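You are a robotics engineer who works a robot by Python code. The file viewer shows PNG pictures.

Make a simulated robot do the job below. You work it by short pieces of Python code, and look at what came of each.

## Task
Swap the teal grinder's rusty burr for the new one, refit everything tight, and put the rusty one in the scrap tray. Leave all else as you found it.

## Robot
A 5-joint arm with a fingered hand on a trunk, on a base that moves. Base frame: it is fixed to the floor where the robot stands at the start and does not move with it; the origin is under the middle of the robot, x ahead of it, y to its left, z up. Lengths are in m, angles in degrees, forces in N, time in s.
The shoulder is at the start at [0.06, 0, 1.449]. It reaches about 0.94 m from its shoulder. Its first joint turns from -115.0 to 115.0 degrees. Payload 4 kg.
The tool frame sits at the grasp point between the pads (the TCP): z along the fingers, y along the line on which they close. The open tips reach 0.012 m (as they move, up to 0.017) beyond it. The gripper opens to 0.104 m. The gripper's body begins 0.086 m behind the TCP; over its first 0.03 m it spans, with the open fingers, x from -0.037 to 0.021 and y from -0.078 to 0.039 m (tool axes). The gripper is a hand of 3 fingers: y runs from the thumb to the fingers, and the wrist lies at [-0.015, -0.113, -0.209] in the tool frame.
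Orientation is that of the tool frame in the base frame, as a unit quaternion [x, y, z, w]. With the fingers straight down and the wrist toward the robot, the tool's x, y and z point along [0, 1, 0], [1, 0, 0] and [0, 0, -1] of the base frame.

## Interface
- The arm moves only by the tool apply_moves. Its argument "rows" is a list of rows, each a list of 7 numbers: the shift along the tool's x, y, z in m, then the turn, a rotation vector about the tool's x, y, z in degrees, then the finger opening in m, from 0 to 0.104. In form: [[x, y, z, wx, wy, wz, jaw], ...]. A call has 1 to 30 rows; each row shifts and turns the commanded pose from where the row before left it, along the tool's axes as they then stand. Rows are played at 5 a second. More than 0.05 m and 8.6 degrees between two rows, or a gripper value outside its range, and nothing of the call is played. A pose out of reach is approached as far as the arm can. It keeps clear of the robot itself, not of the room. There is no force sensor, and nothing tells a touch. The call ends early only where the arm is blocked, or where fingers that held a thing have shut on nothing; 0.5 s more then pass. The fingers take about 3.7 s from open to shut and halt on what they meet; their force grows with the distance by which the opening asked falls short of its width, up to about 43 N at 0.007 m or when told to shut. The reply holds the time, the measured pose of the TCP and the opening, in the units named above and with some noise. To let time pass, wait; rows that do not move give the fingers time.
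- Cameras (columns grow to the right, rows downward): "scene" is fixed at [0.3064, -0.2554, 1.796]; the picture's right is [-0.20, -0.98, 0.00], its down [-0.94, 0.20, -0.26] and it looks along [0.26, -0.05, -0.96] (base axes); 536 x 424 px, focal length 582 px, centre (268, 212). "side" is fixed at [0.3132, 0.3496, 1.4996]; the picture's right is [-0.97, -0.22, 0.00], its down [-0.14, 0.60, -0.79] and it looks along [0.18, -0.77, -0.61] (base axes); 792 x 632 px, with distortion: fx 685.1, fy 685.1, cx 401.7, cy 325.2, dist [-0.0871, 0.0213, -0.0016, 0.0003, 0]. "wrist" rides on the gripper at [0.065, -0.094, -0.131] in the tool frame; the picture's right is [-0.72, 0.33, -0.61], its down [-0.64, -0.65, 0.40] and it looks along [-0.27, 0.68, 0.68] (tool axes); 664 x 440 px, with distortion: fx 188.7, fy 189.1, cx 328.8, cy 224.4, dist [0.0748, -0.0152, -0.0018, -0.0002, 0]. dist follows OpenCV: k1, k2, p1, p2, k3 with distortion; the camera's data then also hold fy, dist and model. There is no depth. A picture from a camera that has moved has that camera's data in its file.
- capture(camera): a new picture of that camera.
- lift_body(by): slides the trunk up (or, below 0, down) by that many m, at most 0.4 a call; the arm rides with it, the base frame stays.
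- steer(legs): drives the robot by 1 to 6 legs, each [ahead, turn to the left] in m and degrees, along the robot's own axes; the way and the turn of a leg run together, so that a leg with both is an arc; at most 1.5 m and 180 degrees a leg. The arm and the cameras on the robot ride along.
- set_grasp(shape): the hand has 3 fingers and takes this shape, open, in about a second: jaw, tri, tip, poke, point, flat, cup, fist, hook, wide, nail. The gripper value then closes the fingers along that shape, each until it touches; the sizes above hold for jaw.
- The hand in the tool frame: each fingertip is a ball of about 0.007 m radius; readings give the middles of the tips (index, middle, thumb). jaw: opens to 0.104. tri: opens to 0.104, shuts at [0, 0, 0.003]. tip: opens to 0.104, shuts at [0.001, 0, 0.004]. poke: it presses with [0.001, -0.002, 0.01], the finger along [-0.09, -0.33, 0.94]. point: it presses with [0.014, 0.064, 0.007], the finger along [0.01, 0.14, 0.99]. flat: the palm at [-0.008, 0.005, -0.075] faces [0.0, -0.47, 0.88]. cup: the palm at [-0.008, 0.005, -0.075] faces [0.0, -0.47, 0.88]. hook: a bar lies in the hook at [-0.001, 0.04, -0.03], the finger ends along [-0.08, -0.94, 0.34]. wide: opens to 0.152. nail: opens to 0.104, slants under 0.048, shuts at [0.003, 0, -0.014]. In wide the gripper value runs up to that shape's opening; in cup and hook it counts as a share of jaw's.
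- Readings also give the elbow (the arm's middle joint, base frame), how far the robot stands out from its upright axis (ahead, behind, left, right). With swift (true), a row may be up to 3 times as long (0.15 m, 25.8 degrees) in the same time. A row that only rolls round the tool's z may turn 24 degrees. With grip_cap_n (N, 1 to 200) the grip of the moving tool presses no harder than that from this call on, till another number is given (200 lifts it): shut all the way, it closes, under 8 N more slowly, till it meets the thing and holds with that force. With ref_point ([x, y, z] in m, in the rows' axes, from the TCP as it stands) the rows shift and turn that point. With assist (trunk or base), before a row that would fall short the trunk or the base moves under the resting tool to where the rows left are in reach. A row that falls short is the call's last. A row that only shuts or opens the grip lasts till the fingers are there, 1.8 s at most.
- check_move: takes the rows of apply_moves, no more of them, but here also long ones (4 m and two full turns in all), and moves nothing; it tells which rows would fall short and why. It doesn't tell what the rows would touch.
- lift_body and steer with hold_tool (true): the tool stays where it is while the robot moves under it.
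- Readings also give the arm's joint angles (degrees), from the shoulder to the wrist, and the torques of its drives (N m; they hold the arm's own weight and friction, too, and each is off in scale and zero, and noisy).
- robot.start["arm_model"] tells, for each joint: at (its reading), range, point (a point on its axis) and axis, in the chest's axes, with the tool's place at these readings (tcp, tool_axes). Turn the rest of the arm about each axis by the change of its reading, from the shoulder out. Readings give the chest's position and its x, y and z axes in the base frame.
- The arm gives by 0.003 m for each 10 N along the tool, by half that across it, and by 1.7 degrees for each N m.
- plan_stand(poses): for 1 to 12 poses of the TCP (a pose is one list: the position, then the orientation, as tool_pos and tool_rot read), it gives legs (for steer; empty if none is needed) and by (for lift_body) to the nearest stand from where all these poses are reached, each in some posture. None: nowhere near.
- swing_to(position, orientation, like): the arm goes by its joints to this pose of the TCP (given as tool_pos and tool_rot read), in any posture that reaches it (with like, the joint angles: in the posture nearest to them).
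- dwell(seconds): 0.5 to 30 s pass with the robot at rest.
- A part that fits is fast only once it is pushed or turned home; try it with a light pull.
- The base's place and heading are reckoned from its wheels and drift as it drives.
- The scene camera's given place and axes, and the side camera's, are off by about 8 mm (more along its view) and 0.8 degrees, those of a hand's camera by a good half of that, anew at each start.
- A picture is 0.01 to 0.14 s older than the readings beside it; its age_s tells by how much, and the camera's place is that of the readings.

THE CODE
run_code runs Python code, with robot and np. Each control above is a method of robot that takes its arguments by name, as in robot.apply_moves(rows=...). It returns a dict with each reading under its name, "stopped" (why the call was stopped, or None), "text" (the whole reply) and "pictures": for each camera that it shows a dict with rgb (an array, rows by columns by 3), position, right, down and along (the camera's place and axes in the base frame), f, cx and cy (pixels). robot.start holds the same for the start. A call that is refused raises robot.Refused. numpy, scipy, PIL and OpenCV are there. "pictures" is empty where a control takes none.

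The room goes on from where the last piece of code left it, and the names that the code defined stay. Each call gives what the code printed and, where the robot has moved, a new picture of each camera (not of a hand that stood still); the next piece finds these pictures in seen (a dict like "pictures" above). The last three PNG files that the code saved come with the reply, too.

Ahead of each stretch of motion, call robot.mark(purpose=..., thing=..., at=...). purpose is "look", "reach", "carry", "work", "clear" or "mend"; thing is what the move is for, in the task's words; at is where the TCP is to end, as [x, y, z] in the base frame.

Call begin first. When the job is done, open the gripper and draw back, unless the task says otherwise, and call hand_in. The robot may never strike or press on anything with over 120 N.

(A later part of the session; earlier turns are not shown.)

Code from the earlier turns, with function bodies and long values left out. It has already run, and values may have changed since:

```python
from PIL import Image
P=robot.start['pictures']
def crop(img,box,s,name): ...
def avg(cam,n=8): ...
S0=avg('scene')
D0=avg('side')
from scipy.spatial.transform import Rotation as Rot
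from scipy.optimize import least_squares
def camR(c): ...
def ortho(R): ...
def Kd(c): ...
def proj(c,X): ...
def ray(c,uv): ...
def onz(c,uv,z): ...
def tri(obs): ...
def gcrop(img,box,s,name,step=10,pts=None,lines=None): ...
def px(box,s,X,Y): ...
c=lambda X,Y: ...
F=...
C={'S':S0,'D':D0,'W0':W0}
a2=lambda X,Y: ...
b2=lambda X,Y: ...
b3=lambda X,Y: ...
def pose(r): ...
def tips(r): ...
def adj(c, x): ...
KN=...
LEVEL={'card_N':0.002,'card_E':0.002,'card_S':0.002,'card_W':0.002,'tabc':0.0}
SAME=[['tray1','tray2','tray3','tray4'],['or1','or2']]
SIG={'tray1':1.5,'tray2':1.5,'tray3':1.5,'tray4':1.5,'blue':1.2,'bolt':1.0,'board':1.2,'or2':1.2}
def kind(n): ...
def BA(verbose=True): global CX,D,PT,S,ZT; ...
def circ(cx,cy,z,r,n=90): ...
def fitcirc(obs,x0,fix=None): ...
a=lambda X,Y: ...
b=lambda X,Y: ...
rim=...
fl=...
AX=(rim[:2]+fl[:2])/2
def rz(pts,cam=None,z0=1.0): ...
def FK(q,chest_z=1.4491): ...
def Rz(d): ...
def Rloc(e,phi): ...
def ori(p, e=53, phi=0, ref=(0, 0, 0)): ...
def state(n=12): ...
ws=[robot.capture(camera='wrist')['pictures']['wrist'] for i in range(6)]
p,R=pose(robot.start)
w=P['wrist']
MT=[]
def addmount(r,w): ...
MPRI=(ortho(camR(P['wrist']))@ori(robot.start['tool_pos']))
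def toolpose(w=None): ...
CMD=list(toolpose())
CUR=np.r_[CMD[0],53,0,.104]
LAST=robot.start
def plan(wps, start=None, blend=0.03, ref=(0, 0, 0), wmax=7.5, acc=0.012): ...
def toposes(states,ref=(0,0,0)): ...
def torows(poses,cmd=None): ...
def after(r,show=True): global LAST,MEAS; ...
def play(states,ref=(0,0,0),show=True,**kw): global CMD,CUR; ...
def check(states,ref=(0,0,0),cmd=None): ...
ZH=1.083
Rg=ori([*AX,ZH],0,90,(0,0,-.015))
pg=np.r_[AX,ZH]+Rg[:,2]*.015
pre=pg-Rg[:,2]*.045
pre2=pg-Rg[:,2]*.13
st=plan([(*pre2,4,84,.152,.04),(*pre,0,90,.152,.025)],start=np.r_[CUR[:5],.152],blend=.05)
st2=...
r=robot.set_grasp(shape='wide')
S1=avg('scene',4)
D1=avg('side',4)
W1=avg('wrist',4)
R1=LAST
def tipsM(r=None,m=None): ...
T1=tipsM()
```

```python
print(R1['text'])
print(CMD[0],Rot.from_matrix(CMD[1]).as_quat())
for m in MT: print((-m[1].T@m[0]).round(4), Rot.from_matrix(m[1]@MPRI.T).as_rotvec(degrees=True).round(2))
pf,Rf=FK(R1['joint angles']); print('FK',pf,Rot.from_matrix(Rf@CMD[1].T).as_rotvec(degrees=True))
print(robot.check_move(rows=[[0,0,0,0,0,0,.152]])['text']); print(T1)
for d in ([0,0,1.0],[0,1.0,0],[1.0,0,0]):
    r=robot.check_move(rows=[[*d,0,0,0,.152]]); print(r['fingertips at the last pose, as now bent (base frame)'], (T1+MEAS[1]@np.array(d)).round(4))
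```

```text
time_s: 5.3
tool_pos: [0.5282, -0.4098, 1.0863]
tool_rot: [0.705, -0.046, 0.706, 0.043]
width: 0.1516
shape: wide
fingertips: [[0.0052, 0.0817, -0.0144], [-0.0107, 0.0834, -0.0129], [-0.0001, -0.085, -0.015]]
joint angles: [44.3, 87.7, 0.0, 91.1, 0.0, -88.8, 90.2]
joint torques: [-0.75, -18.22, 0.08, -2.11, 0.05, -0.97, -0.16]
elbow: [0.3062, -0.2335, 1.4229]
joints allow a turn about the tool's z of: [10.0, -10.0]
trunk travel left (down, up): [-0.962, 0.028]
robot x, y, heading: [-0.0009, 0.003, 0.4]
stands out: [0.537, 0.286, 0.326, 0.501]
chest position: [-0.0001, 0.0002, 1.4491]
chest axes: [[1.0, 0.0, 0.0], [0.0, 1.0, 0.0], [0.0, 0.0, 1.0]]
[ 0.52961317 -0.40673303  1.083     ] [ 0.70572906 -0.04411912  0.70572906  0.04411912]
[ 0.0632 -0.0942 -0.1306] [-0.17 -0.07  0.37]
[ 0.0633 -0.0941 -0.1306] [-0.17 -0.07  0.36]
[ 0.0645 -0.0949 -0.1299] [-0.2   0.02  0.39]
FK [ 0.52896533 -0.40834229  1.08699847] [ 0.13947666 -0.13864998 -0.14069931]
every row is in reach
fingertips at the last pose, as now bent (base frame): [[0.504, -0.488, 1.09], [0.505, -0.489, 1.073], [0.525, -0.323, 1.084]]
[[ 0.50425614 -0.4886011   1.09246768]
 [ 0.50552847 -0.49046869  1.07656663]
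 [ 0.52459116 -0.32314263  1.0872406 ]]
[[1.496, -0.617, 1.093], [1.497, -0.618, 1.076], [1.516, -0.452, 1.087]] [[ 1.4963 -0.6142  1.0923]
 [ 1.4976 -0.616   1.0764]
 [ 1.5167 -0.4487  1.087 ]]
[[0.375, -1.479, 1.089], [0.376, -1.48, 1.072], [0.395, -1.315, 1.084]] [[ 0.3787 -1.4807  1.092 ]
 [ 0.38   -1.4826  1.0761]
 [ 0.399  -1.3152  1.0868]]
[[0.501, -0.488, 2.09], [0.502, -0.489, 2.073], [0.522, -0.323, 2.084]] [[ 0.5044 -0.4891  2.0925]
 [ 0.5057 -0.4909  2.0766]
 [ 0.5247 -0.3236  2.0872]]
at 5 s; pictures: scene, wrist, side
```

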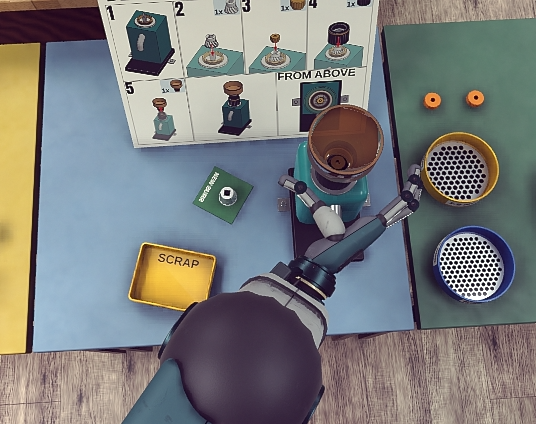

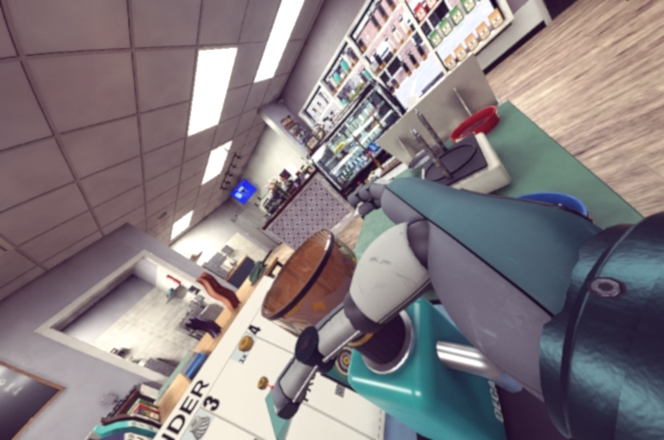

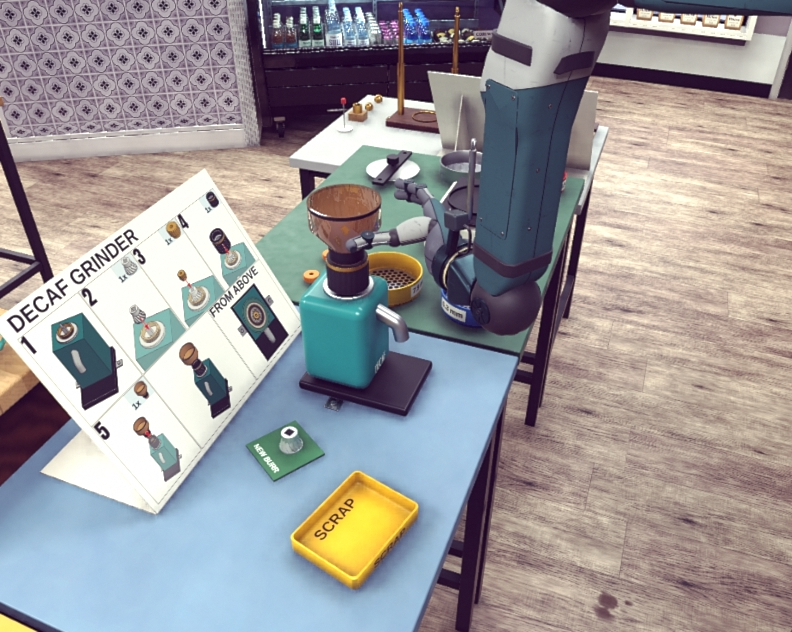

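```python
def mount():
    M=Rot.from_matrix([m[1] for m in MT]).mean().as_matrix()
    t=np.mean([-M.T@m[0] for m in MT],0)
    t=np.clip(t,np.array([.065,-.094,-.131])-.0005,np.array([.065,-.094,-.131])+.0005)
    return t,M
def toolpose(w=None):
    if w is None: w=robot.capture(camera='wrist')['pictures']['wrist']
    t,M=mount(); R=ortho(camR(w)).T@M
    return w['position']-R@t,R
KEY='fingertips at the last pose, as now bent (base frame)'
def aim(n=14):
    rng=np.random.default_rng(1);A=[];B=[]
    for i in range(n):
        d=rng.normal(size=3);d*=.9/np.linalg.norm(d)
        for s in (1,-1):
            A.append(np.r_[s*d,1]);B.append(np.mean(robot.check_move(rows=[[*map(float,s*d),0,0,0,.05]])[KEY],0))
    X=np.linalg.lstsq(np.array(A),np.array(B),rcond=None)[0]
    R=ortho(X[:3].T); return X[3]-R@np.mean(LAST['fingertips'],0),R
import time;t0=time.time()
pa,Ra=aim(8); print(time.time()-t0,pa,Rot.from_matrix(Ra@CMD[1].T).as_rotvec(degrees=True))
MEAS=M1=toolpose(W1); T1=tipsM(); print(MEAS[0],Rot.from_matrix(MEAS[1]@Ra.T).as_rotvec(degrees=True))
def sheet(ims,name,cols=None):
    cols=cols or len(ims); w=max(i.width for i in ims);h=max(i.height for i in ims)
    o=Image.new('RGB',(w*cols,h*((len(ims)+cols-1)//cols)))
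    for k,i in enumerate(ims): o.paste(i,(k%cols*w,k//cols*h))
    o.save(name)
def patch(cam,img,X,h=15,s=12,pts=None):
    u=proj(cam,X)[0].round().astype(int); box=(u[0]-h,u[1]-h,u[0]+h,u[1]+h); print('box',box[:2])
    return gcrop(img['rgb'],tuple(int(x) for x in box),s,None,step=5,pts=proj(cam,X if pts is None else pts))
W=adj(W1,CX[2])
sheet([patch(S,S1,T1[0],pts=T1),patch(D,D1,T1[:2].mean(0),pts=T1),patch(W,W1,T1[:2].mean(0),pts=T1),patch(S,S1,T1[2]),patch(D,D1,T1[2])],'a.png',3)
gcrop(W1['rgb'],(170,210,430,440),5,'b.png')
```

```text
4.842947483062744 [ 0.52882747 -0.40845491  1.08459968] [ 0.02689937 -0.18057634 -0.28323093]
[ 0.52891003 -0.40936449  1.08650359] [0.15798702 0.05435409 0.25234206]
box (np.int64(401), np.int64(153))
box (np.int64(384), np.int64(172))
box (np.int64(345), np.int64(189))
box (np.int64(270), np.int64(164))
box (np.int64(336), np.int64(228))
at 5 s; pictures: scene, wrist, side, a.png, b.png
```

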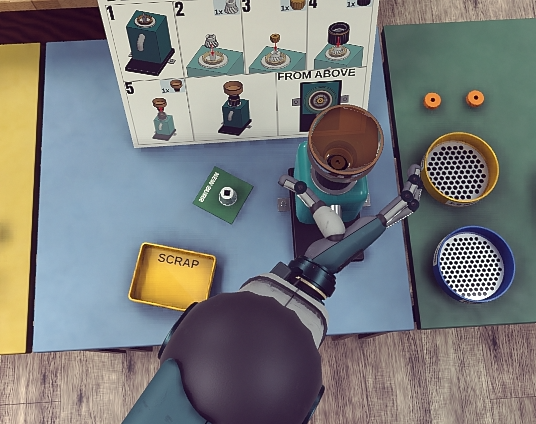

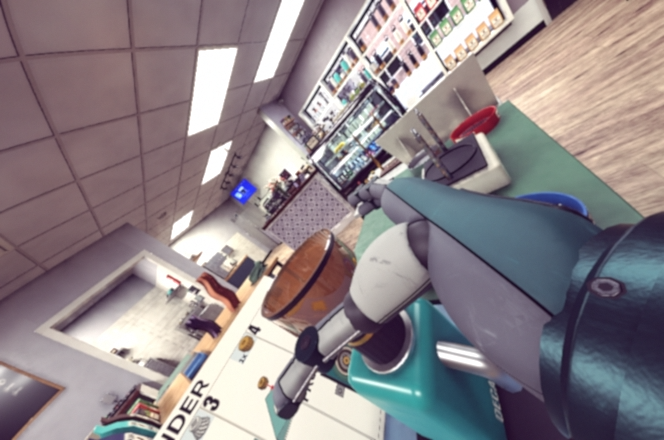

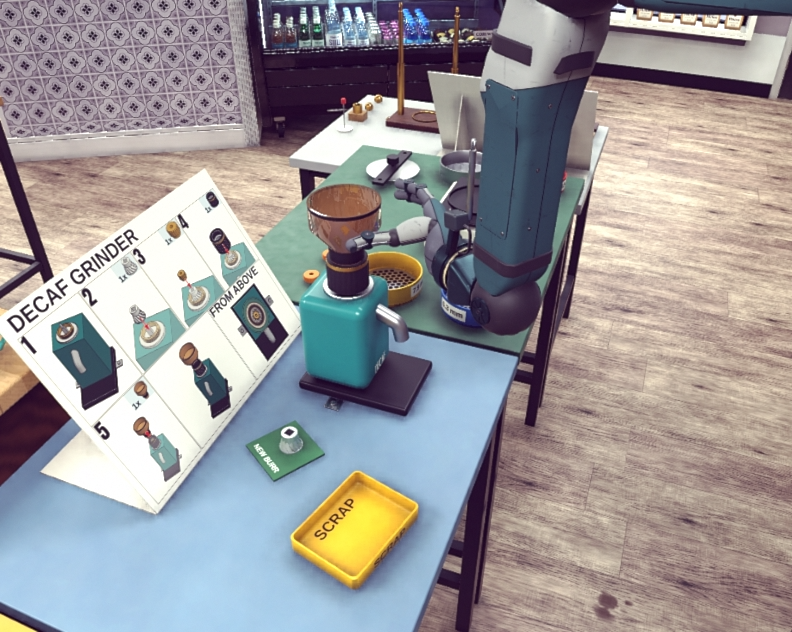

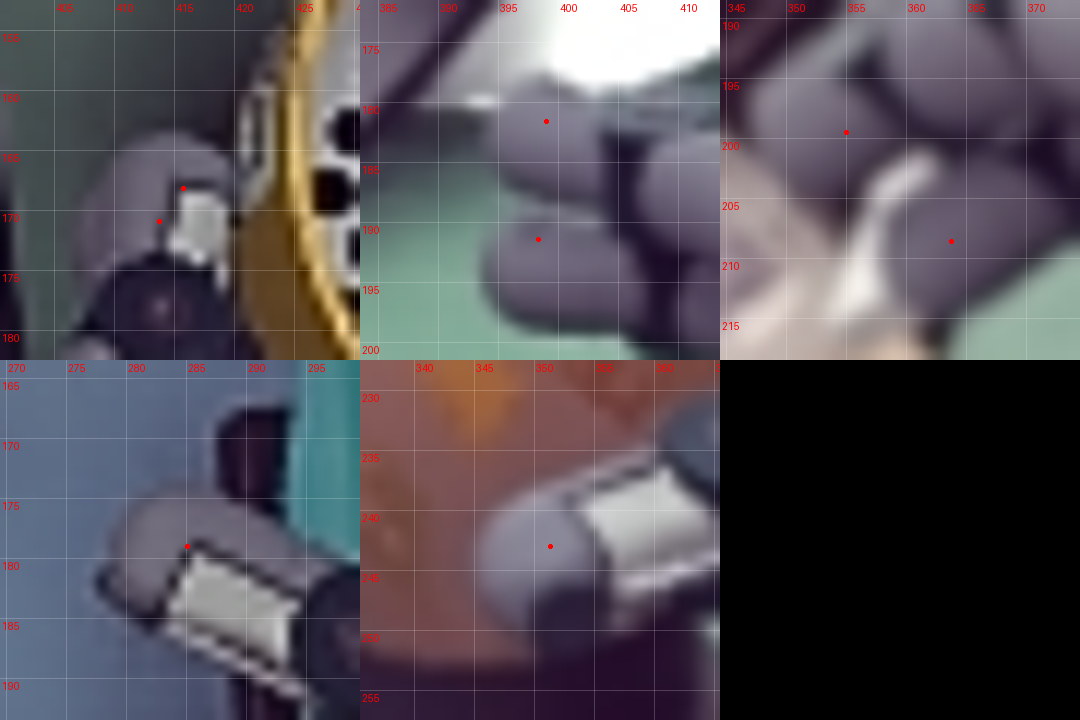

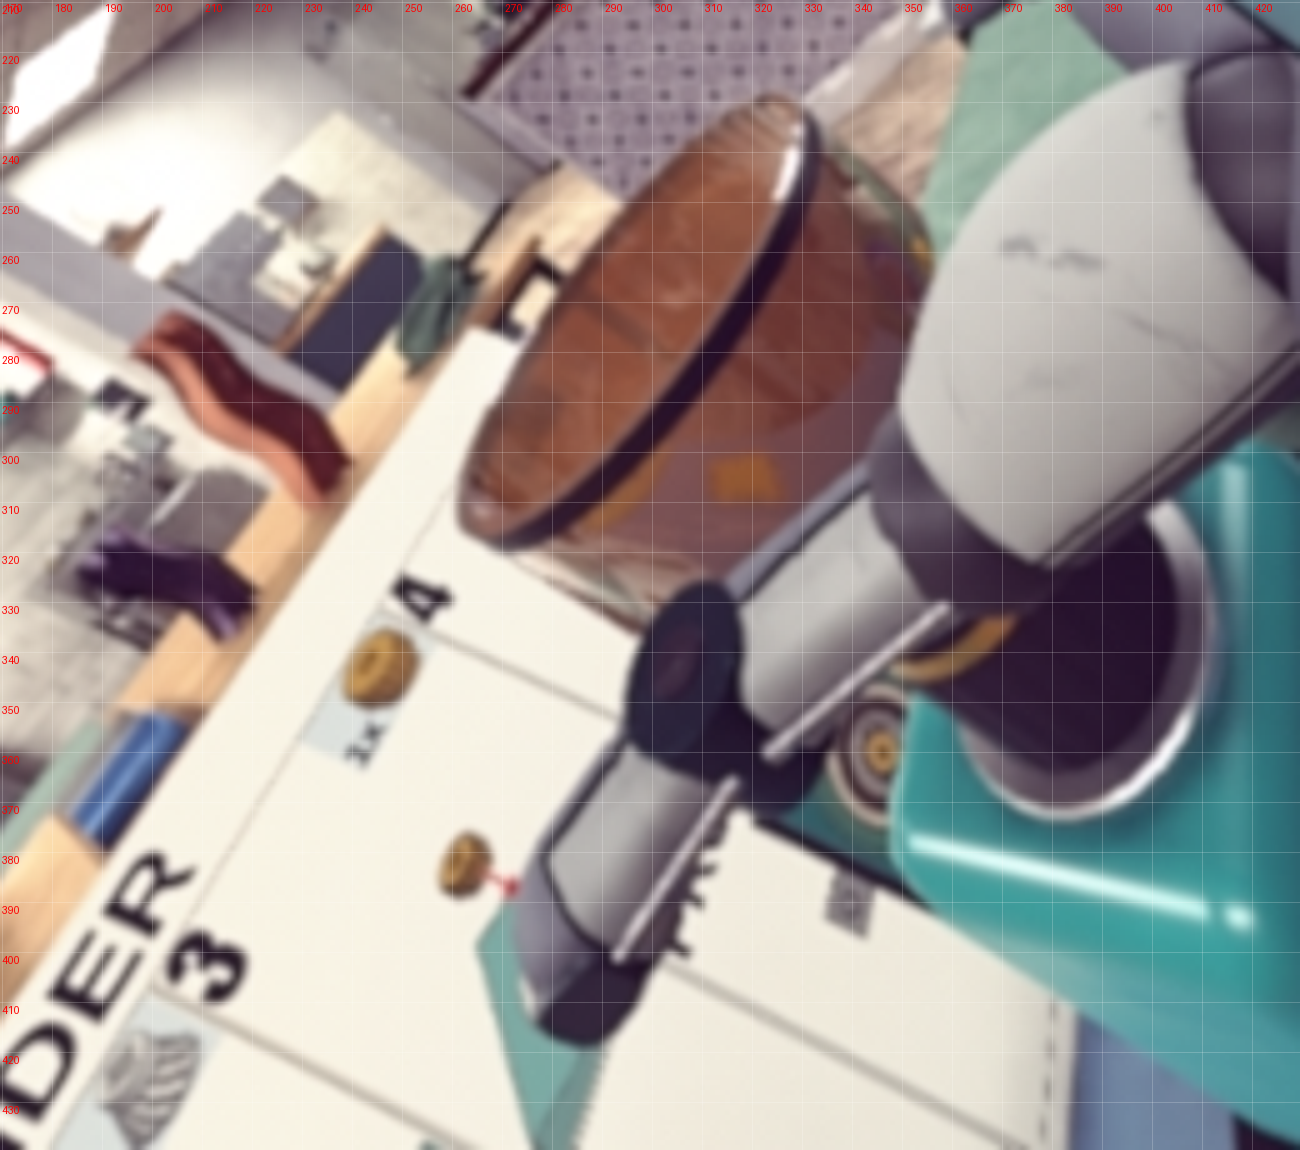

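```python
a=lambda X,Y:px((290,90),10,X,Y); b=lambda X,Y:px((295,175),10,X,Y); w=lambda X,Y:px((170,210),5,X,Y)
C['W1']=W1
CI={'rim':{'x0':rim,'S':[a(560,143),a(938,490),a(590,843),a(186,490),a(300,245),a(825,250),a(820,748),a(300,730)],
 'D':[b(520,89),b(114,268),b(866,248),b(470,432),b(250,137),b(760,137),b(250,398),b(740,378)],
 'W1':[w(775,95),w(700,137),w(600,235),w(520,352),w(457,500),w(490,543),w(600,470),w(700,355),w(790,205),w(815,135)]},
 'flange':{'x0':fl,'S':[a(460,1050),a(209,850),a(280,982),a(640,960)],'D':[b(279,1095),b(790,1075),b(520,1243),b(350,1197),b(710,1183)],
 'W1':[w(1065,820),w(1216,640),w(1170,765),w(985,780),w(1190,535)]}}
KN+=[('S',T1[0],(414.3,169.0),1.0),('D',T1[0],(399.2,183.3),1.),('D',T1[1],(398.6,194.2),1.),('W1',T1[0],(352.7,198.8),1.),('W1',T1[1],(363.2,208.7),1.),('S',T1[2],(284.6,180.2),1.),('D',T1[2],(351.6,244),1.2)]
F['nutpic']={'S':px((170,0),7,735,267),'D':px((110,180),6.5,467,618),'W1':w(465,865)}
F['abovec']={'S':a(305,103),'D':px((110,180),6.5,948,877),'W1':w(882,751)}
F['abovel']={'S':a(59,122),'D':px((110,180),6.5,858,978),'W1':w(850,902)}
def BA(verbose=True):
    global CX,PT,ZT,S,D,CR
    names=list(F);cn=list(CI)
    X0=[tri([(C[n],uv) for n,uv in F[k].items()])[0] for k in names]
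    x0=np.r_[CX.ravel(),ZT,np.ravel(X0),np.ravel([CI[k]['x0'] for k in cn])];m=19+3*len(names)
    def res(x,show=False):
        cams={n:adj(C[n],x[6*kind(n):6*kind(n)+6]) for n in C}
        Pn=dict(zip(names,x[19:m].reshape(-1,3)));Cn=dict(zip(cn,x[m:].reshape(-1,4)))
        r=[]
        for i,s in enumerate([1,1,.6]):
            r+=list(x[6*i:6*i+3]/(np.array([.004,.004,.007])*s))+list(x[6*i+3:6*i+6]/(np.radians(.5)*s))
        for k in names:
            es={}
            for n,uv in F[k].items():
                e=proj(cams[n],Pn[k])[0]-uv; es[n]=e.round(1).tolist()
                r+=list(e/SIG.get(k,.5))
            if show: print(k,Pn[k].round(4),es)
        for k in cn:
            es={};cc=Cn[k]
            for n,uvs in CI[k].items():
                if n=='x0':continue
                U=proj(cams[n],circ(*cc,n=241));ee=[]
                for uv in uvs:
                    i=np.argmin(np.linalg.norm((U[1:]+U[:-1])/2-uv,axis=1));t=U[i+1]-U[i];t/=np.linalg.norm(t);d=uv-U[i]
                    ee.append(t[0]*d[1]-t[1]*d[0])
                r+=list(np.array(ee)/.8);es[n]=np.round(ee,1).tolist()
            if show: print(k,cc.round(4),es)
            if k!='rim' and not k.startswith('_'): r+=list((cc[:2]-Cn['rim'][:2])/.0003)
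        for n,X,uv,s in KN:
            e=proj(cams[n],X)[0]-uv; r+=list(e/s)
            if show: print('kn',n,e.round(1),end='; ')
        for k,h in LEVEL.items(): r.append((Pn[k][2]-h-x[18])/.0005)
        for g in SAME:
            for k in g[1:]: r.append((Pn[k][2]-Pn[g[0]][2])/.001)
        return np.array(r)
    o=least_squares(res,x0,loss='soft_l1',f_scale=2,x_scale=.001,max_nfev=15)
    if verbose: res(o.x,True)
    CX=o.x[:18].reshape(3,6); ZT=o.x[18]; PT=dict(zip(names,o.x[19:m].reshape(-1,3)));CR=dict(zip(cn,o.x[m:].reshape(-1,4)))
    cov=np.linalg.inv(o.jac.T@o.jac); sd=np.sqrt(np.diag(cov))
    print('\ncams',(CX[:,:3]*1000).round(1).tolist(),np.degrees(CX[:,3:]).round(2).tolist(),'table',ZT.round(4),'sd rim',sd[m:m+3].round(4))
    S=adj(S0,CX[0]);D=adj(D0,CX[1])
BA()
```

```text
card_N [ 0.6666 -0.233   0.8005] {'S': [0.0, 0.2], 'D': [-0.2, 0.0], 'W0': [0.1, 0.1]}
card_E [ 0.6149 -0.2946  0.8005] {'S': [-0.1, -0.3], 'D': [0.2, 0.3], 'W0': [0.1, -0.1]}
card_S [ 0.5537 -0.2433  0.8003] {'S': [0.2, 0.0], 'D': [0.1, -0.1], 'W0': [-0.2, -0.1]}
card_W [ 0.605  -0.1818  0.8004] {'S': [0.4, 0.4], 'D': [-0.2, 0.2], 'W0': [0.0, -0.2]}
burr_top [ 0.6036 -0.2458  0.8278] {'S': [0.1, 0.0], 'D': [0.0, 0.2], 'W0': [0.1, -0.2]}
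bolt [ 0.5715 -0.3387  0.8016] {'S': [-0.7, -0.2], 'D': [-0.2, -0.5], 'W0': [0.2, 0.6]}
or1 [ 0.7101 -0.6517  0.8129] {'S': [0.1, 0.0], 'D': [-0.0, 0.1]}
or2 [ 0.6986 -0.731   0.8127] {'S': [-0.2, 0.1], 'W0': [0.7, -0.6]}
tabc [ 0.3142 -0.5117  0.7984] {'S': [0.0, 0.2], 'D': [-0.0, -0.2], 'W0': [-0.3, -0.1]}
board [ 0.7289 -0.0954  0.8027] {'S': [-0.0, -0.1], 'D': [0.1, 0.0]}
blue [ 0.3969 -0.6326  0.8365] {'S': [-0.1, -0.3], 'D': [0.3, 0.1]}
tray1 [ 0.5442 -0.0894  0.8219] {'S': [0.4, 0.0], 'D': [-0.1, 0.3]}
tray2 [ 0.4965 -0.2044  0.8218] {'S': [0.2, 0.7], 'D': [-0.2, -0.0], 'W0': [-0.0, -0.4]}
tray3 [ 0.4103 -0.1686  0.8219] {'S': [-0.4, -0.5], 'D': [0.4, -0.0], 'W0': [0.1, -0.0]}
tray4 [ 0.4577 -0.0536  0.8219] {'S': [0.0, -0.5], 'D': [0.3, 0.2]}
nutpic [ 0.7936 -0.3672  0.9788] {'S': [-0.1, -0.2], 'D': [0.1, -0.2], 'W1': [0.3, 0.2]}
abovec [ 0.7237 -0.4355  0.8712] {'S': [-0.1, -0.1], 'D': [-0.0, -0.2], 'W1': [0.3, 0.1]}
abovel [ 0.7286 -0.3928  0.8716] {'S': [-0.0, -0.3], 'D': [0.1, -0.2], 'W1': [0.3, 0.2]}
rim [ 0.5604 -0.4106  1.0984  0.0485] {'S': [0.0, -0.0, -0.3, -0.1, -0.9, 0.2, -0.9, -0.6], 'D': [0.0, -0.1, 0.1, 0.0, -0.0, -0.4, -0.2, -0.1], 'W1': [0.1, 0.1, 0.7, 0.4, 0.7, 0.1, -0.1, 0.2, 0.6, 1.7]}
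flange [ 0.5605 -0.4105  0.9682  0.036 ] {'S': [0.2, -0.2, 0.0, 0.2], 'D': [0.1, -0.1, 0.4, -0.4, -1.0], 'W1': [0.0, 0.3, 0.6, 0.2, -1.0]}
kn D [-0.4  0.6]; kn D [-0.3 -0.2]; kn D [-2.9 -2.1]; kn W0 [-0.9 -0.1]; kn W0 [-1.1  0.3]; kn S [-0.1  0.3]; kn D [-0.1 -0.1]; kn D [-0.1 -1.2]; kn W1 [1.3 1. ]; kn W1 [-0.4  0.2]; kn S [ 0.1 -0.3]; kn D [0.2 0.3]; 
cams [[-3.6, 5.3, -3.6], [0.2, 1.6, -6.4], [-0.4, -1.9, 1.5]] [[0.2, -0.31, 0.4], [-0.54, -0.17, -0.13], [-0.05, -0.16, -0.01]] table 0.7984 sd rim [0.0008 0.001  0.0008]
at 5 s; pictures: none, as the robot has not moved
```

```python
AX=np.array([.5605,-.4106])
p,R=M1;q=lambda X,Y:px((220,80),5,X,Y)
for nm,uv,dx in [('tbase',q(575,790),0),('tmid',q(545,705),0),('tmcp',q(488,637),0),('tip_j',q(403,535),.008),('ttip',q(326,503),0),('imcp',q(815,700),.01),('ipip',q(935,578),.016),('idip',q(971,493),.014),('itip',q(974,447),.006),('mpip',q(968,622),0),('palm',q(700,688),-.01)]:
    print(nm,(R.T@(onz(S,uv,p[2]+dx)-p)).round(4))
```

```text
tbase [ 0.0001 -0.0291 -0.095 ]
tmid [ 0.     -0.0344 -0.0726]
tmcp [-0.0001 -0.047  -0.0538]
tip_j [ 0.0078 -0.0668 -0.0277]
ttip [-0.0003 -0.085  -0.0152]
imcp [ 0.0102  0.0314 -0.0787]
ipip [ 0.0163  0.0639 -0.0511]
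idip [ 0.0143  0.0766 -0.029 ]
itip [ 0.0063  0.0815 -0.0143]
mpip [ 0.0004  0.0752 -0.0589]
palm [-0.0099  0.0071 -0.0687]
at 5 s; pictures: none, as the robot has not moved
```

```python
CMD=[pa,Ra]; CUR=np.r_[pa,0,90,.152]
HREF=np.array([0,.005,-.006]); ZH=1.083
Rg=ori([*AX,ZH],0,90,HREF); pg=np.r_[AX,ZH]-Rg@HREF
play(plan([(*pg,0,90,.125,.015)]))
def grip(j,cap=None,n=1,show=True):
    global CUR
    kw={} if cap is None else {'grip_cap_n':cap}
    r=robot.apply_moves(rows=[[0,0,0,0,0,0,j]]*n,**kw);CUR[5]=j;after(r,show);return r
grip(.08,25,2)
Da=avg('side',3)
robot.mark(purpose='work',thing="the grinder's hopper",at=[float(x) for x in pg+[0,0,.004]])
play(plan([(*pg+[0,0,.004],0,90,.08,.002)]))
Db=avg('side',3)
sheet([gcrop(x['rgb'],(295,165,415,305),5,None) for x in (Da,Db)],'a.png')
```

```text
t 6.6 stopped None pos [ 0.5651 -0.4056  1.0843] err mm [-1.8  0.5  1.3] deg [0.22 0.2  0.1 ] w 0.1279
   tips [[0.0062, 0.0688, -0.0039], [-0.011, 0.0697, -0.0026], [0.0, -0.0732, -0.006]] tq [-0.58, -18.65, 0.22, -3.16, 0.07, -1.01, -0.15] q [41.8, 88.8, 0.0, 85.5, 0.0, -84.1, 90.0] chest 1.4491
t 8.1 stopped None pos [ 0.5657 -0.4063  1.0827] err mm [-1.2 -0.2 -0.3] deg [-0.01  0.21  0.03] w 0.0887
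   tips [[0.0061, 0.0503, 0.0026], [-0.011, 0.052, 0.0041], [-0.0006, -0.0543, 0.0038]] tq [-1.54, -18.34, 0.13, -2.2, 0.02, -0.9, -0.12] q [41.8, 88.9, 0.0, 85.4, 0.0, -84.2, 89.9] chest 1.4491
t 8.8 stopped None pos [ 0.5658 -0.4059  1.0862] err mm [-1.1  0.2 -0.8] deg [0.07 0.25 0.05] w 0.0955
   tips [[0.0061, 0.0503, 0.0026], [-0.011, 0.052, 0.0041], [-0.0006, -0.0543, 0.0038]] tq [-1.02, -19.8, 0.13, -2.99, 0.09, -1.22, -0.02] q [41.8, 88.3, 0.0, 86.1, 0.0, -84.2, 89.9] chest 1.4491
at 9 s; pictures: scene, wrist, side, a.png
```

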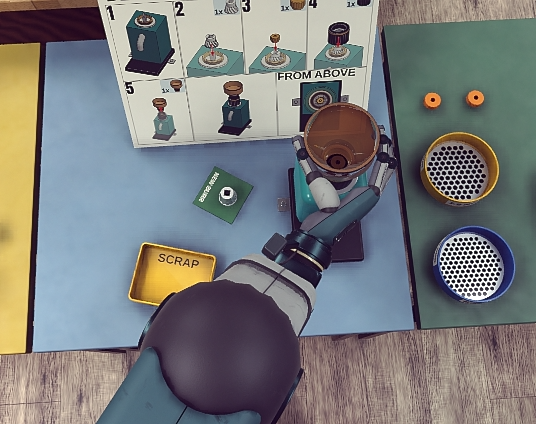

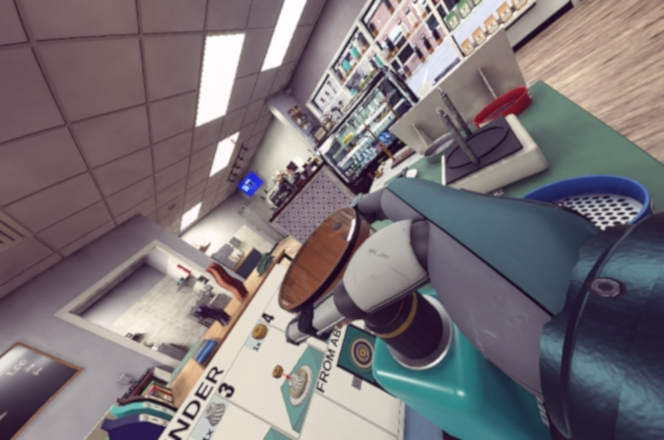

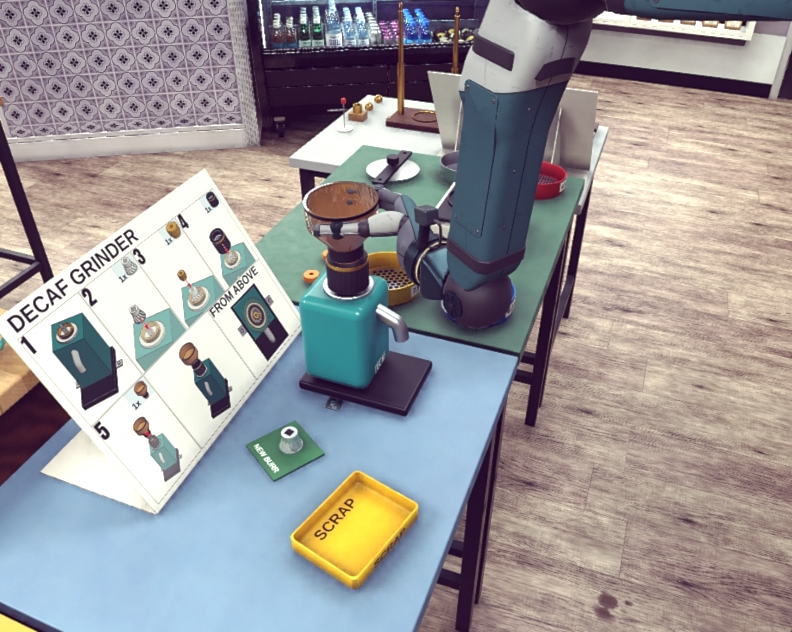

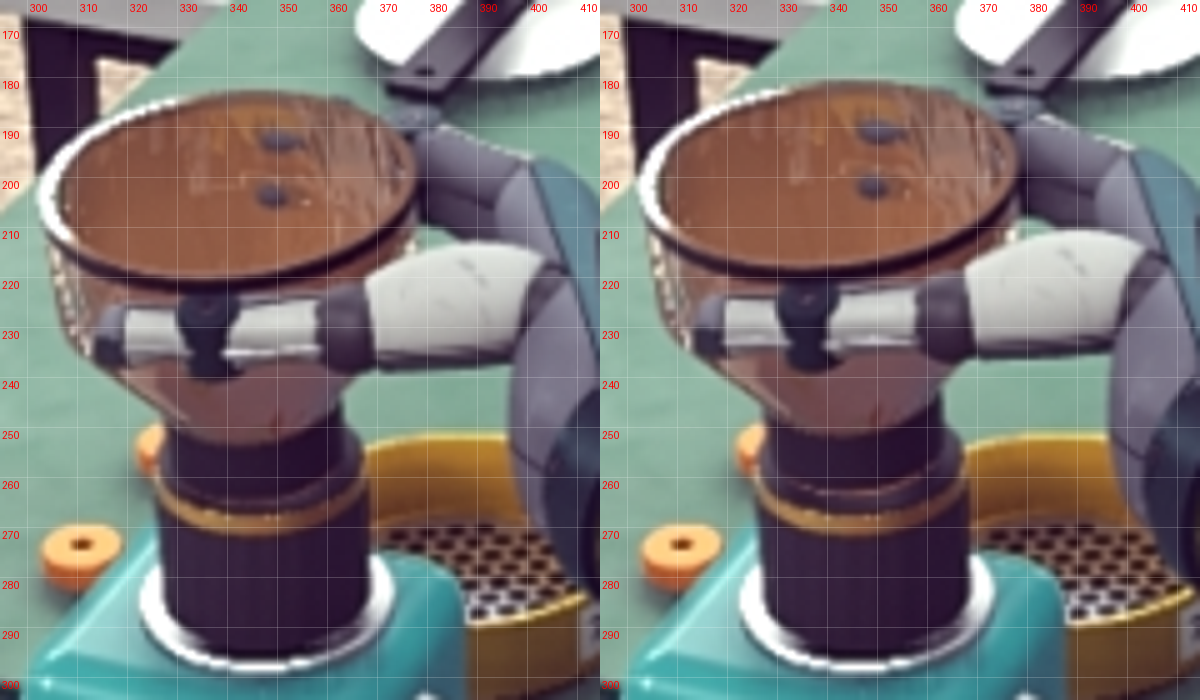

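```python
robot.mark(purpose='carry',thing="the grinder's hopper",at=[.6,-.01,.875])
play(plan([(*pg+[0,0,.02],0,90,.08,.006),(*pg+[0,0,.045],0,90,.08,.015)]))
S2=avg('scene',4);D2=avg('side',4);W2=avg('wrist',4);M2=MEAS
gcrop(D2['rgb'],(290,145,400,305),8,'a.png')
gcrop(S2['rgb'],(285,75,405,205),8,'b.png')
gcrop(W2['rgb'],(260,190,480,400),5,'c.png')
```

```text
t 10.3 stopped None pos [ 0.5661 -0.4053  1.1269] err mm [-0.8  0.8 -1.1] deg [0.11 0.22 0.08] w 0.0875
   tips [[0.0061, 0.0503, 0.0026], [-0.011, 0.052, 0.0041], [-0.0001, -0.0547, 0.0025]] tq [-0.67, -20.0, 0.17, -2.93, 0.07, -1.33, -0.06] q [41.8, 81.4, 0.0, 93.1, 0.0, -84.2, 90.0] chest 1.4491
at 10 s; pictures: scene, wrist, side, a.png, b.png, c.png
```

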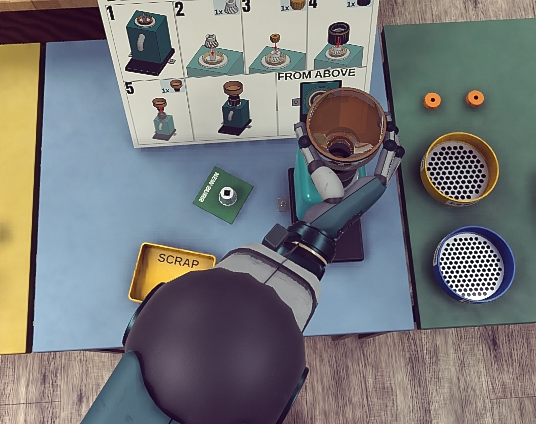

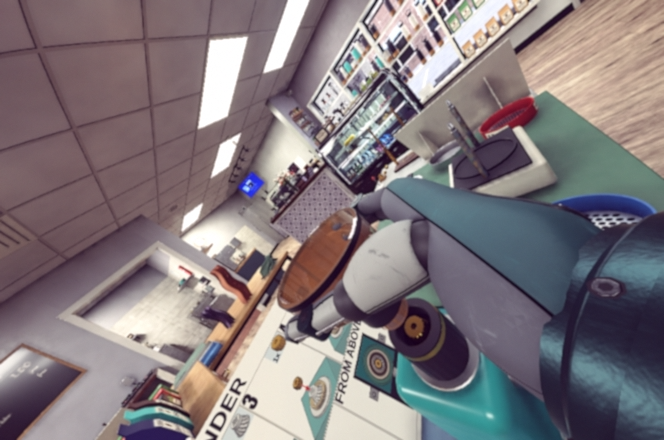

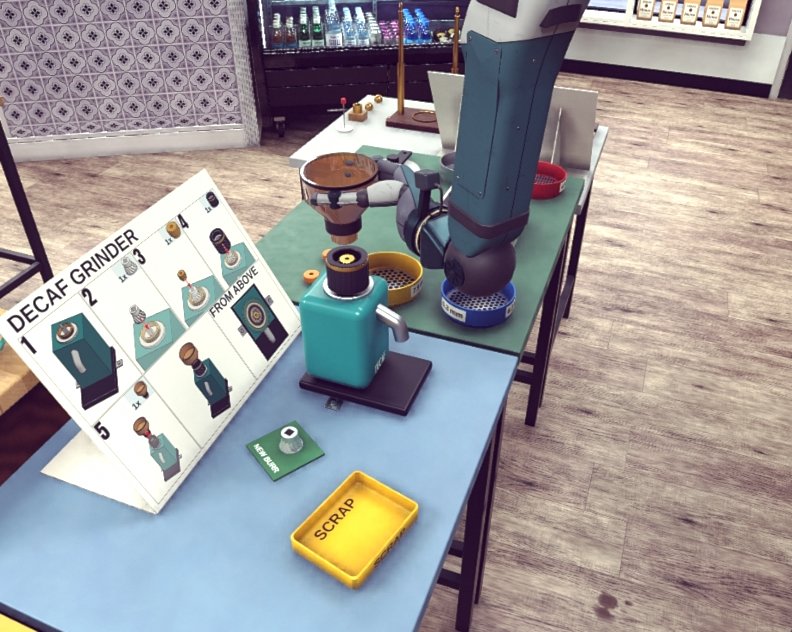

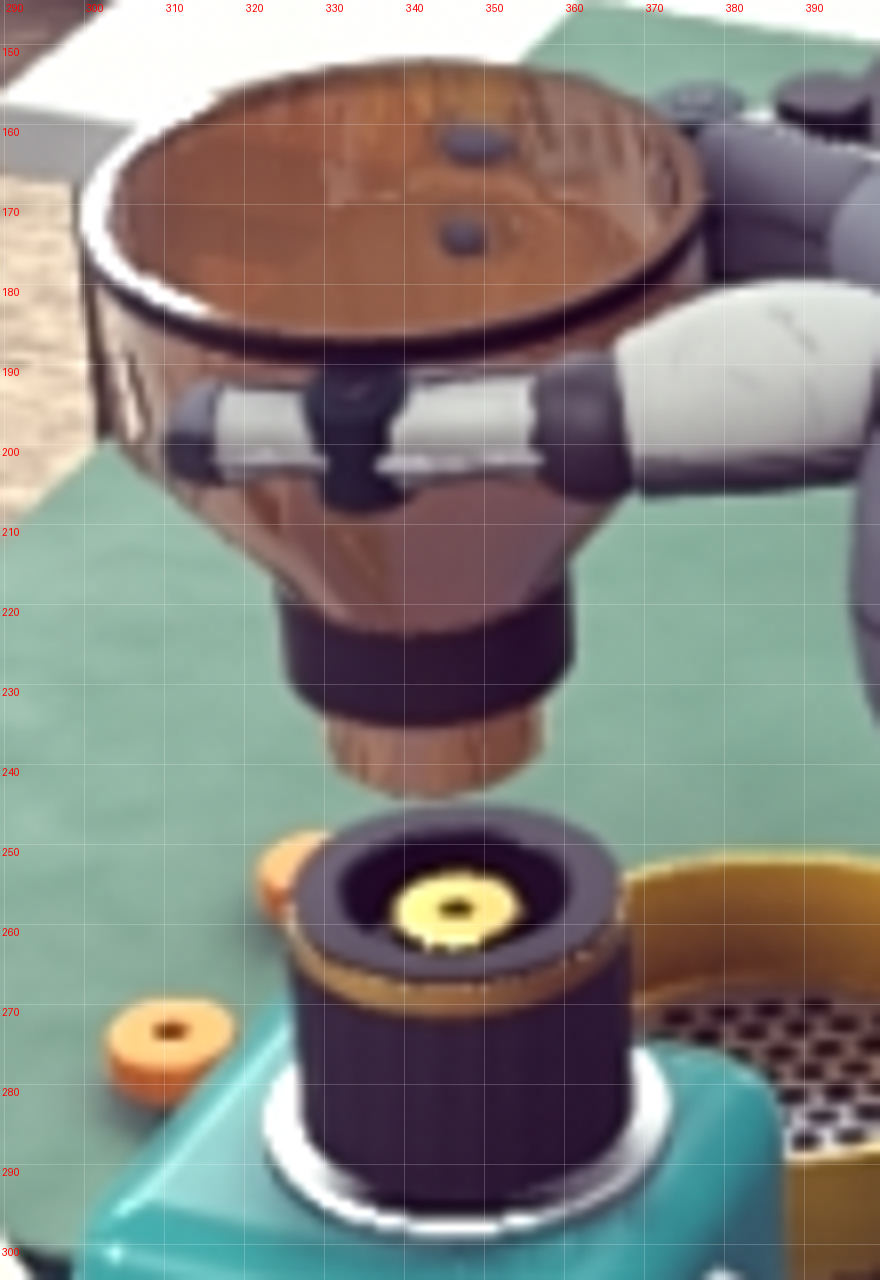

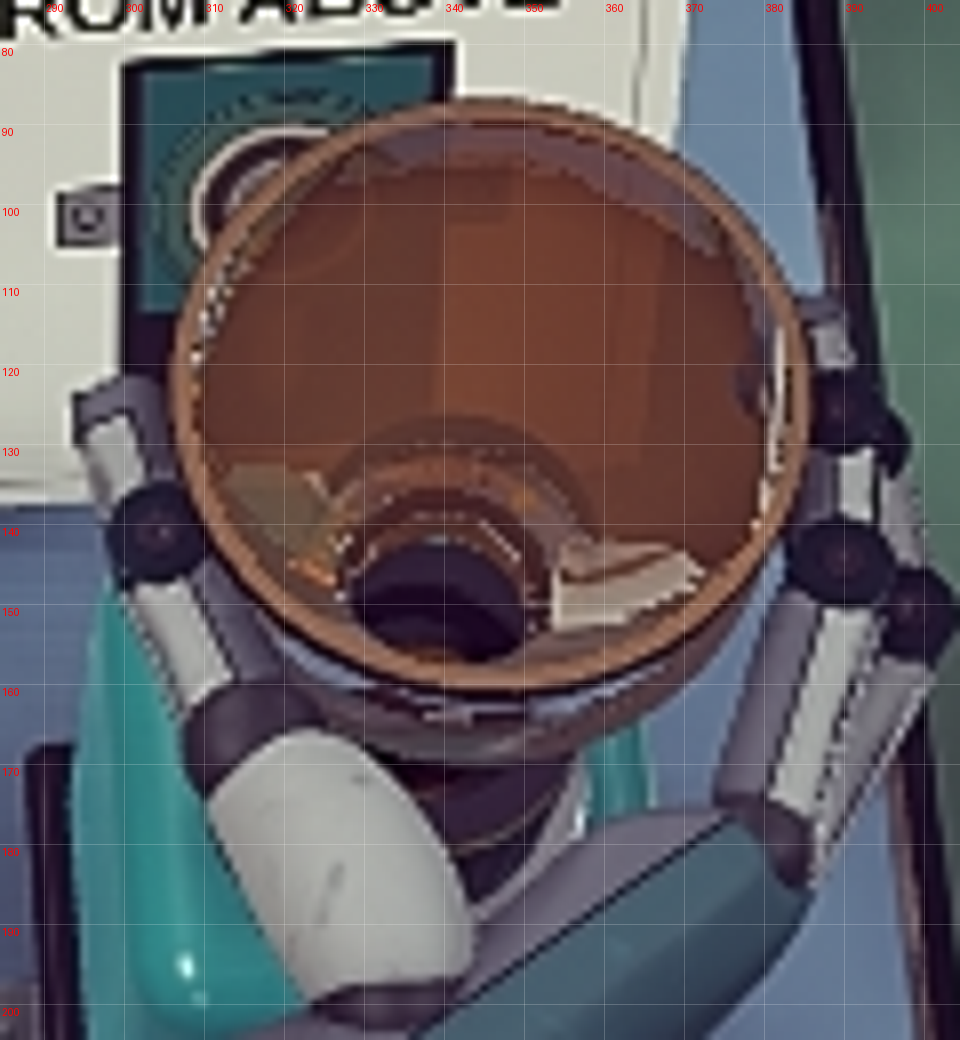

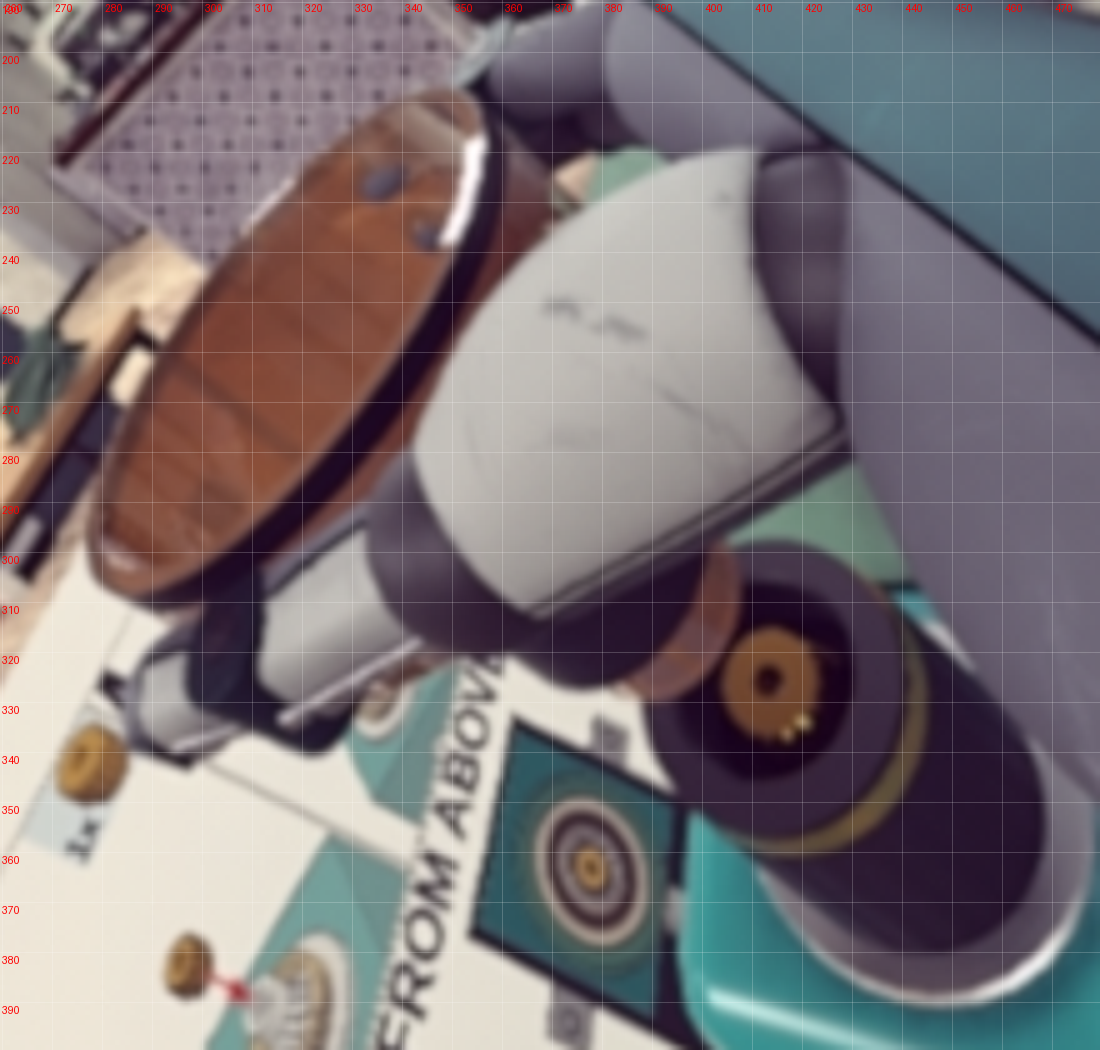

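```python
def cdist(cam,X,uvs):
    U=proj(cam,X);ee=[]
    for uv in uvs:
        i=np.argmin(np.linalg.norm((U[1:]+U[:-1])/2-uv,axis=1));t=U[i+1]-U[i];t/=np.linalg.norm(t);d=uv-U[i]
        ee.append(t[0]*d[1]-t[1]*d[0])
    return ee
def tcirc(c,tilt,d,r,n=241):
    Q=Rot.from_rotvec([-tilt[1],tilt[0],0]).as_matrix()
    return np.array(c)+circ(0,0,-d,r,n)@Q.T
d=lambda X,Y:px((290,145),8,X,Y); s=lambda X,Y:px((285,75),8,X,Y); w=lambda X,Y:px((260,190),5,X,Y)
W=adj(W2,CX[2])
obs=[(0,D,[d(430,59),d(80,215),d(708,190),d(370,341),d(200,320),d(600,293),d(250,85),d(600,82)]),
(0,S,[s(485,97),s(171,380),s(810,400),s(500,691),s(260,185),s(720,187),s(270,605),s(720,600)]),
(0,W,[w(445,88),w(87,530),w(150,605),w(200,275),w(330,150),w(335,435),w(488,150)]),
(1,D,[d(420,728),d(285,660),d(577,640),d(325,712),d(540,697)]),(1,W,[w(580,690),w(660,650),w(703,580)]),
(2,D,[d(435,799),d(327,748),d(545,735),d(365,786),d(510,781)]),(2,W,[w(655,702),w(715,665),w(742,590)])]
def res(x):
    prof=[(0,.0485),(x[5],x[6]),(x[7],x[8])]
    return np.concatenate([cdist(c,tcirc(x[:3],x[3:5],*prof[k]),u) for k,c,u in obs])
o=least_squares(res,[.565,-.41,1.14,0,0,.085,.024,.1,.018],x_scale=.001,loss='soft_l1');print(o.x.round(4),np.degrees(o.x[3:5]),o.fun.round(1))
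hx=o.x; up=Rot.from_rotvec([-hx[4],hx[3],0]).apply([0,0,1]); hb=hx[:3]-up*hx[7]
p,R=M2; HB=R.T@(hb-p); HU=R.T@up; print('bottom',hb,'in tool',HB,HU)
print('nut',tri([(D,d(456,908)),(W,w(769,680))]))
print('collar top',fitcirc([(D,[d(460,804),d(292,900),d(625,885),d(460,980),d(340,835),d(580,830)]),(W,[w(775,539),w(908,690),w(790,840),w(645,710),w(690,808),w(875,790)])],[*AX,1.014,.028]))
print('bore',fitcirc([(D,[d(460,828),d(337,893),d(575,888),d(460,953)]),(W,[w(760,580),w(855,690),w(770,780),w(678,700)])],[*AX,1.014,.02]))
print('nut top',fitcirc([(D,[d(456,871),d(392,912),d(521,905),d(456,948)]),(W,[w(770,626),w(822,682),w(772,741),w(720,682)])],[*AX,1.014,.01]))
```

```text
[ 0.5623 -0.4048  1.1437  0.0118  0.044   0.0836  0.0246  0.1005  0.0192] [0.67582929 2.51838344] [ 0.2  0.6  0.3 -0.4 -0.3 -0.4  0.1  0.3  0.7 -0.1 -0.3 -0.4  0.4  0.7
 -0.5 -0.9  0.8 -0.4  2.5  1.1 -1.1  0.   2.6 -1.   0.2 -0.6 -0.5 -1.1
 -0.1  0.6  1.3 -0.9  0.  -1.4 -0.9 -1.   0.2  0.8  1.1]
bottom [ 0.56110448 -0.40918733  1.04334455] in tool [-0.0835808   0.0043867  -0.00430028] [ 0.99891571 -0.04636705  0.00418382]
nut (array([ 0.55977542, -0.41103532,  1.00927036]), [array([0.8, 0.6]), array([-1.4, -0.4])])
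collar top (array([ 0.55789533, -0.4087901 ,  1.01490971,  0.02879024]), np.float64(0.002225828021825492))
bore (array([ 0.55848606, -0.40930807,  1.01477513,  0.01999729]), np.float64(0.0022315650245077166))
nut top (array([ 0.55892986, -0.40960952,  1.01062081,  0.01158434]), np.float64(0.001905957928483049))
at 10 s; pictures: none, as the robot has not moved
```

```python
def level(u,x0):
    o=least_squares(lambda x:(Rloc(*x)@u)[:2],x0); return o.x
eh,ph=level(HU,[0,90]);print(eh,ph)
def cur(ref=(0,0,0)): return np.r_[CMD[0]+CMD[1]@np.array(ref),CUR[3:6]]
for HP in ([.6,0.0],[.62,-.02],[.63,-.06]):
    st=plan([(.565,-.33,1.05,0,90,.08,.04),(*HP,.90,eh,ph,.08,.04),(*HP,ZT,eh,ph,.08,.02)],start=cur(HB),blend=.07)
    check(st,HB)
```

```text
1.4075002462007757 92.26722361278753
18 rows; would fall short: row 17, 18 (row 17: the arm would meet the robot's body; short by 0.019 m and 0.0 degrees; the last pose is in reach with the trunk moved by -0.05 m; with assist the robot looks for a place from which the rows are in reach)
fingertips at the last pose, as now bent (base frame): [[0.633, -0.037, 0.885], [0.634, -0.037, 0.868], [0.576, 0.05, 0.884]]
18 rows; would fall short: row 16, 17, 18 (row 16: the arm would meet the robot's body; short by 0.004 m and 0.0 degrees; the last pose is in reach with the trunk moved by -0.05 m; with assist the robot looks for a place from which the rows are in reach)
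fingertips at the last pose, as now bent (base frame): [[0.652, -0.058, 0.885], [0.653, -0.058, 0.868], [0.597, 0.031, 0.884]]
17 rows; would fall short: row 15, 16, 17 (row 15: the arm would meet the robot's body; short by 0.006 m and 0.0 degrees; the last pose is in reach with the trunk moved by -0.05 m; with assist the robot looks for a place from which the rows are in reach)
fingertips at the last pose, as now bent (base frame): [[0.659, -0.1, 0.886], [0.66, -0.1, 0.869], [0.61, -0.008, 0.885]]
at 10 s; pictures: scene, wrist, side
```

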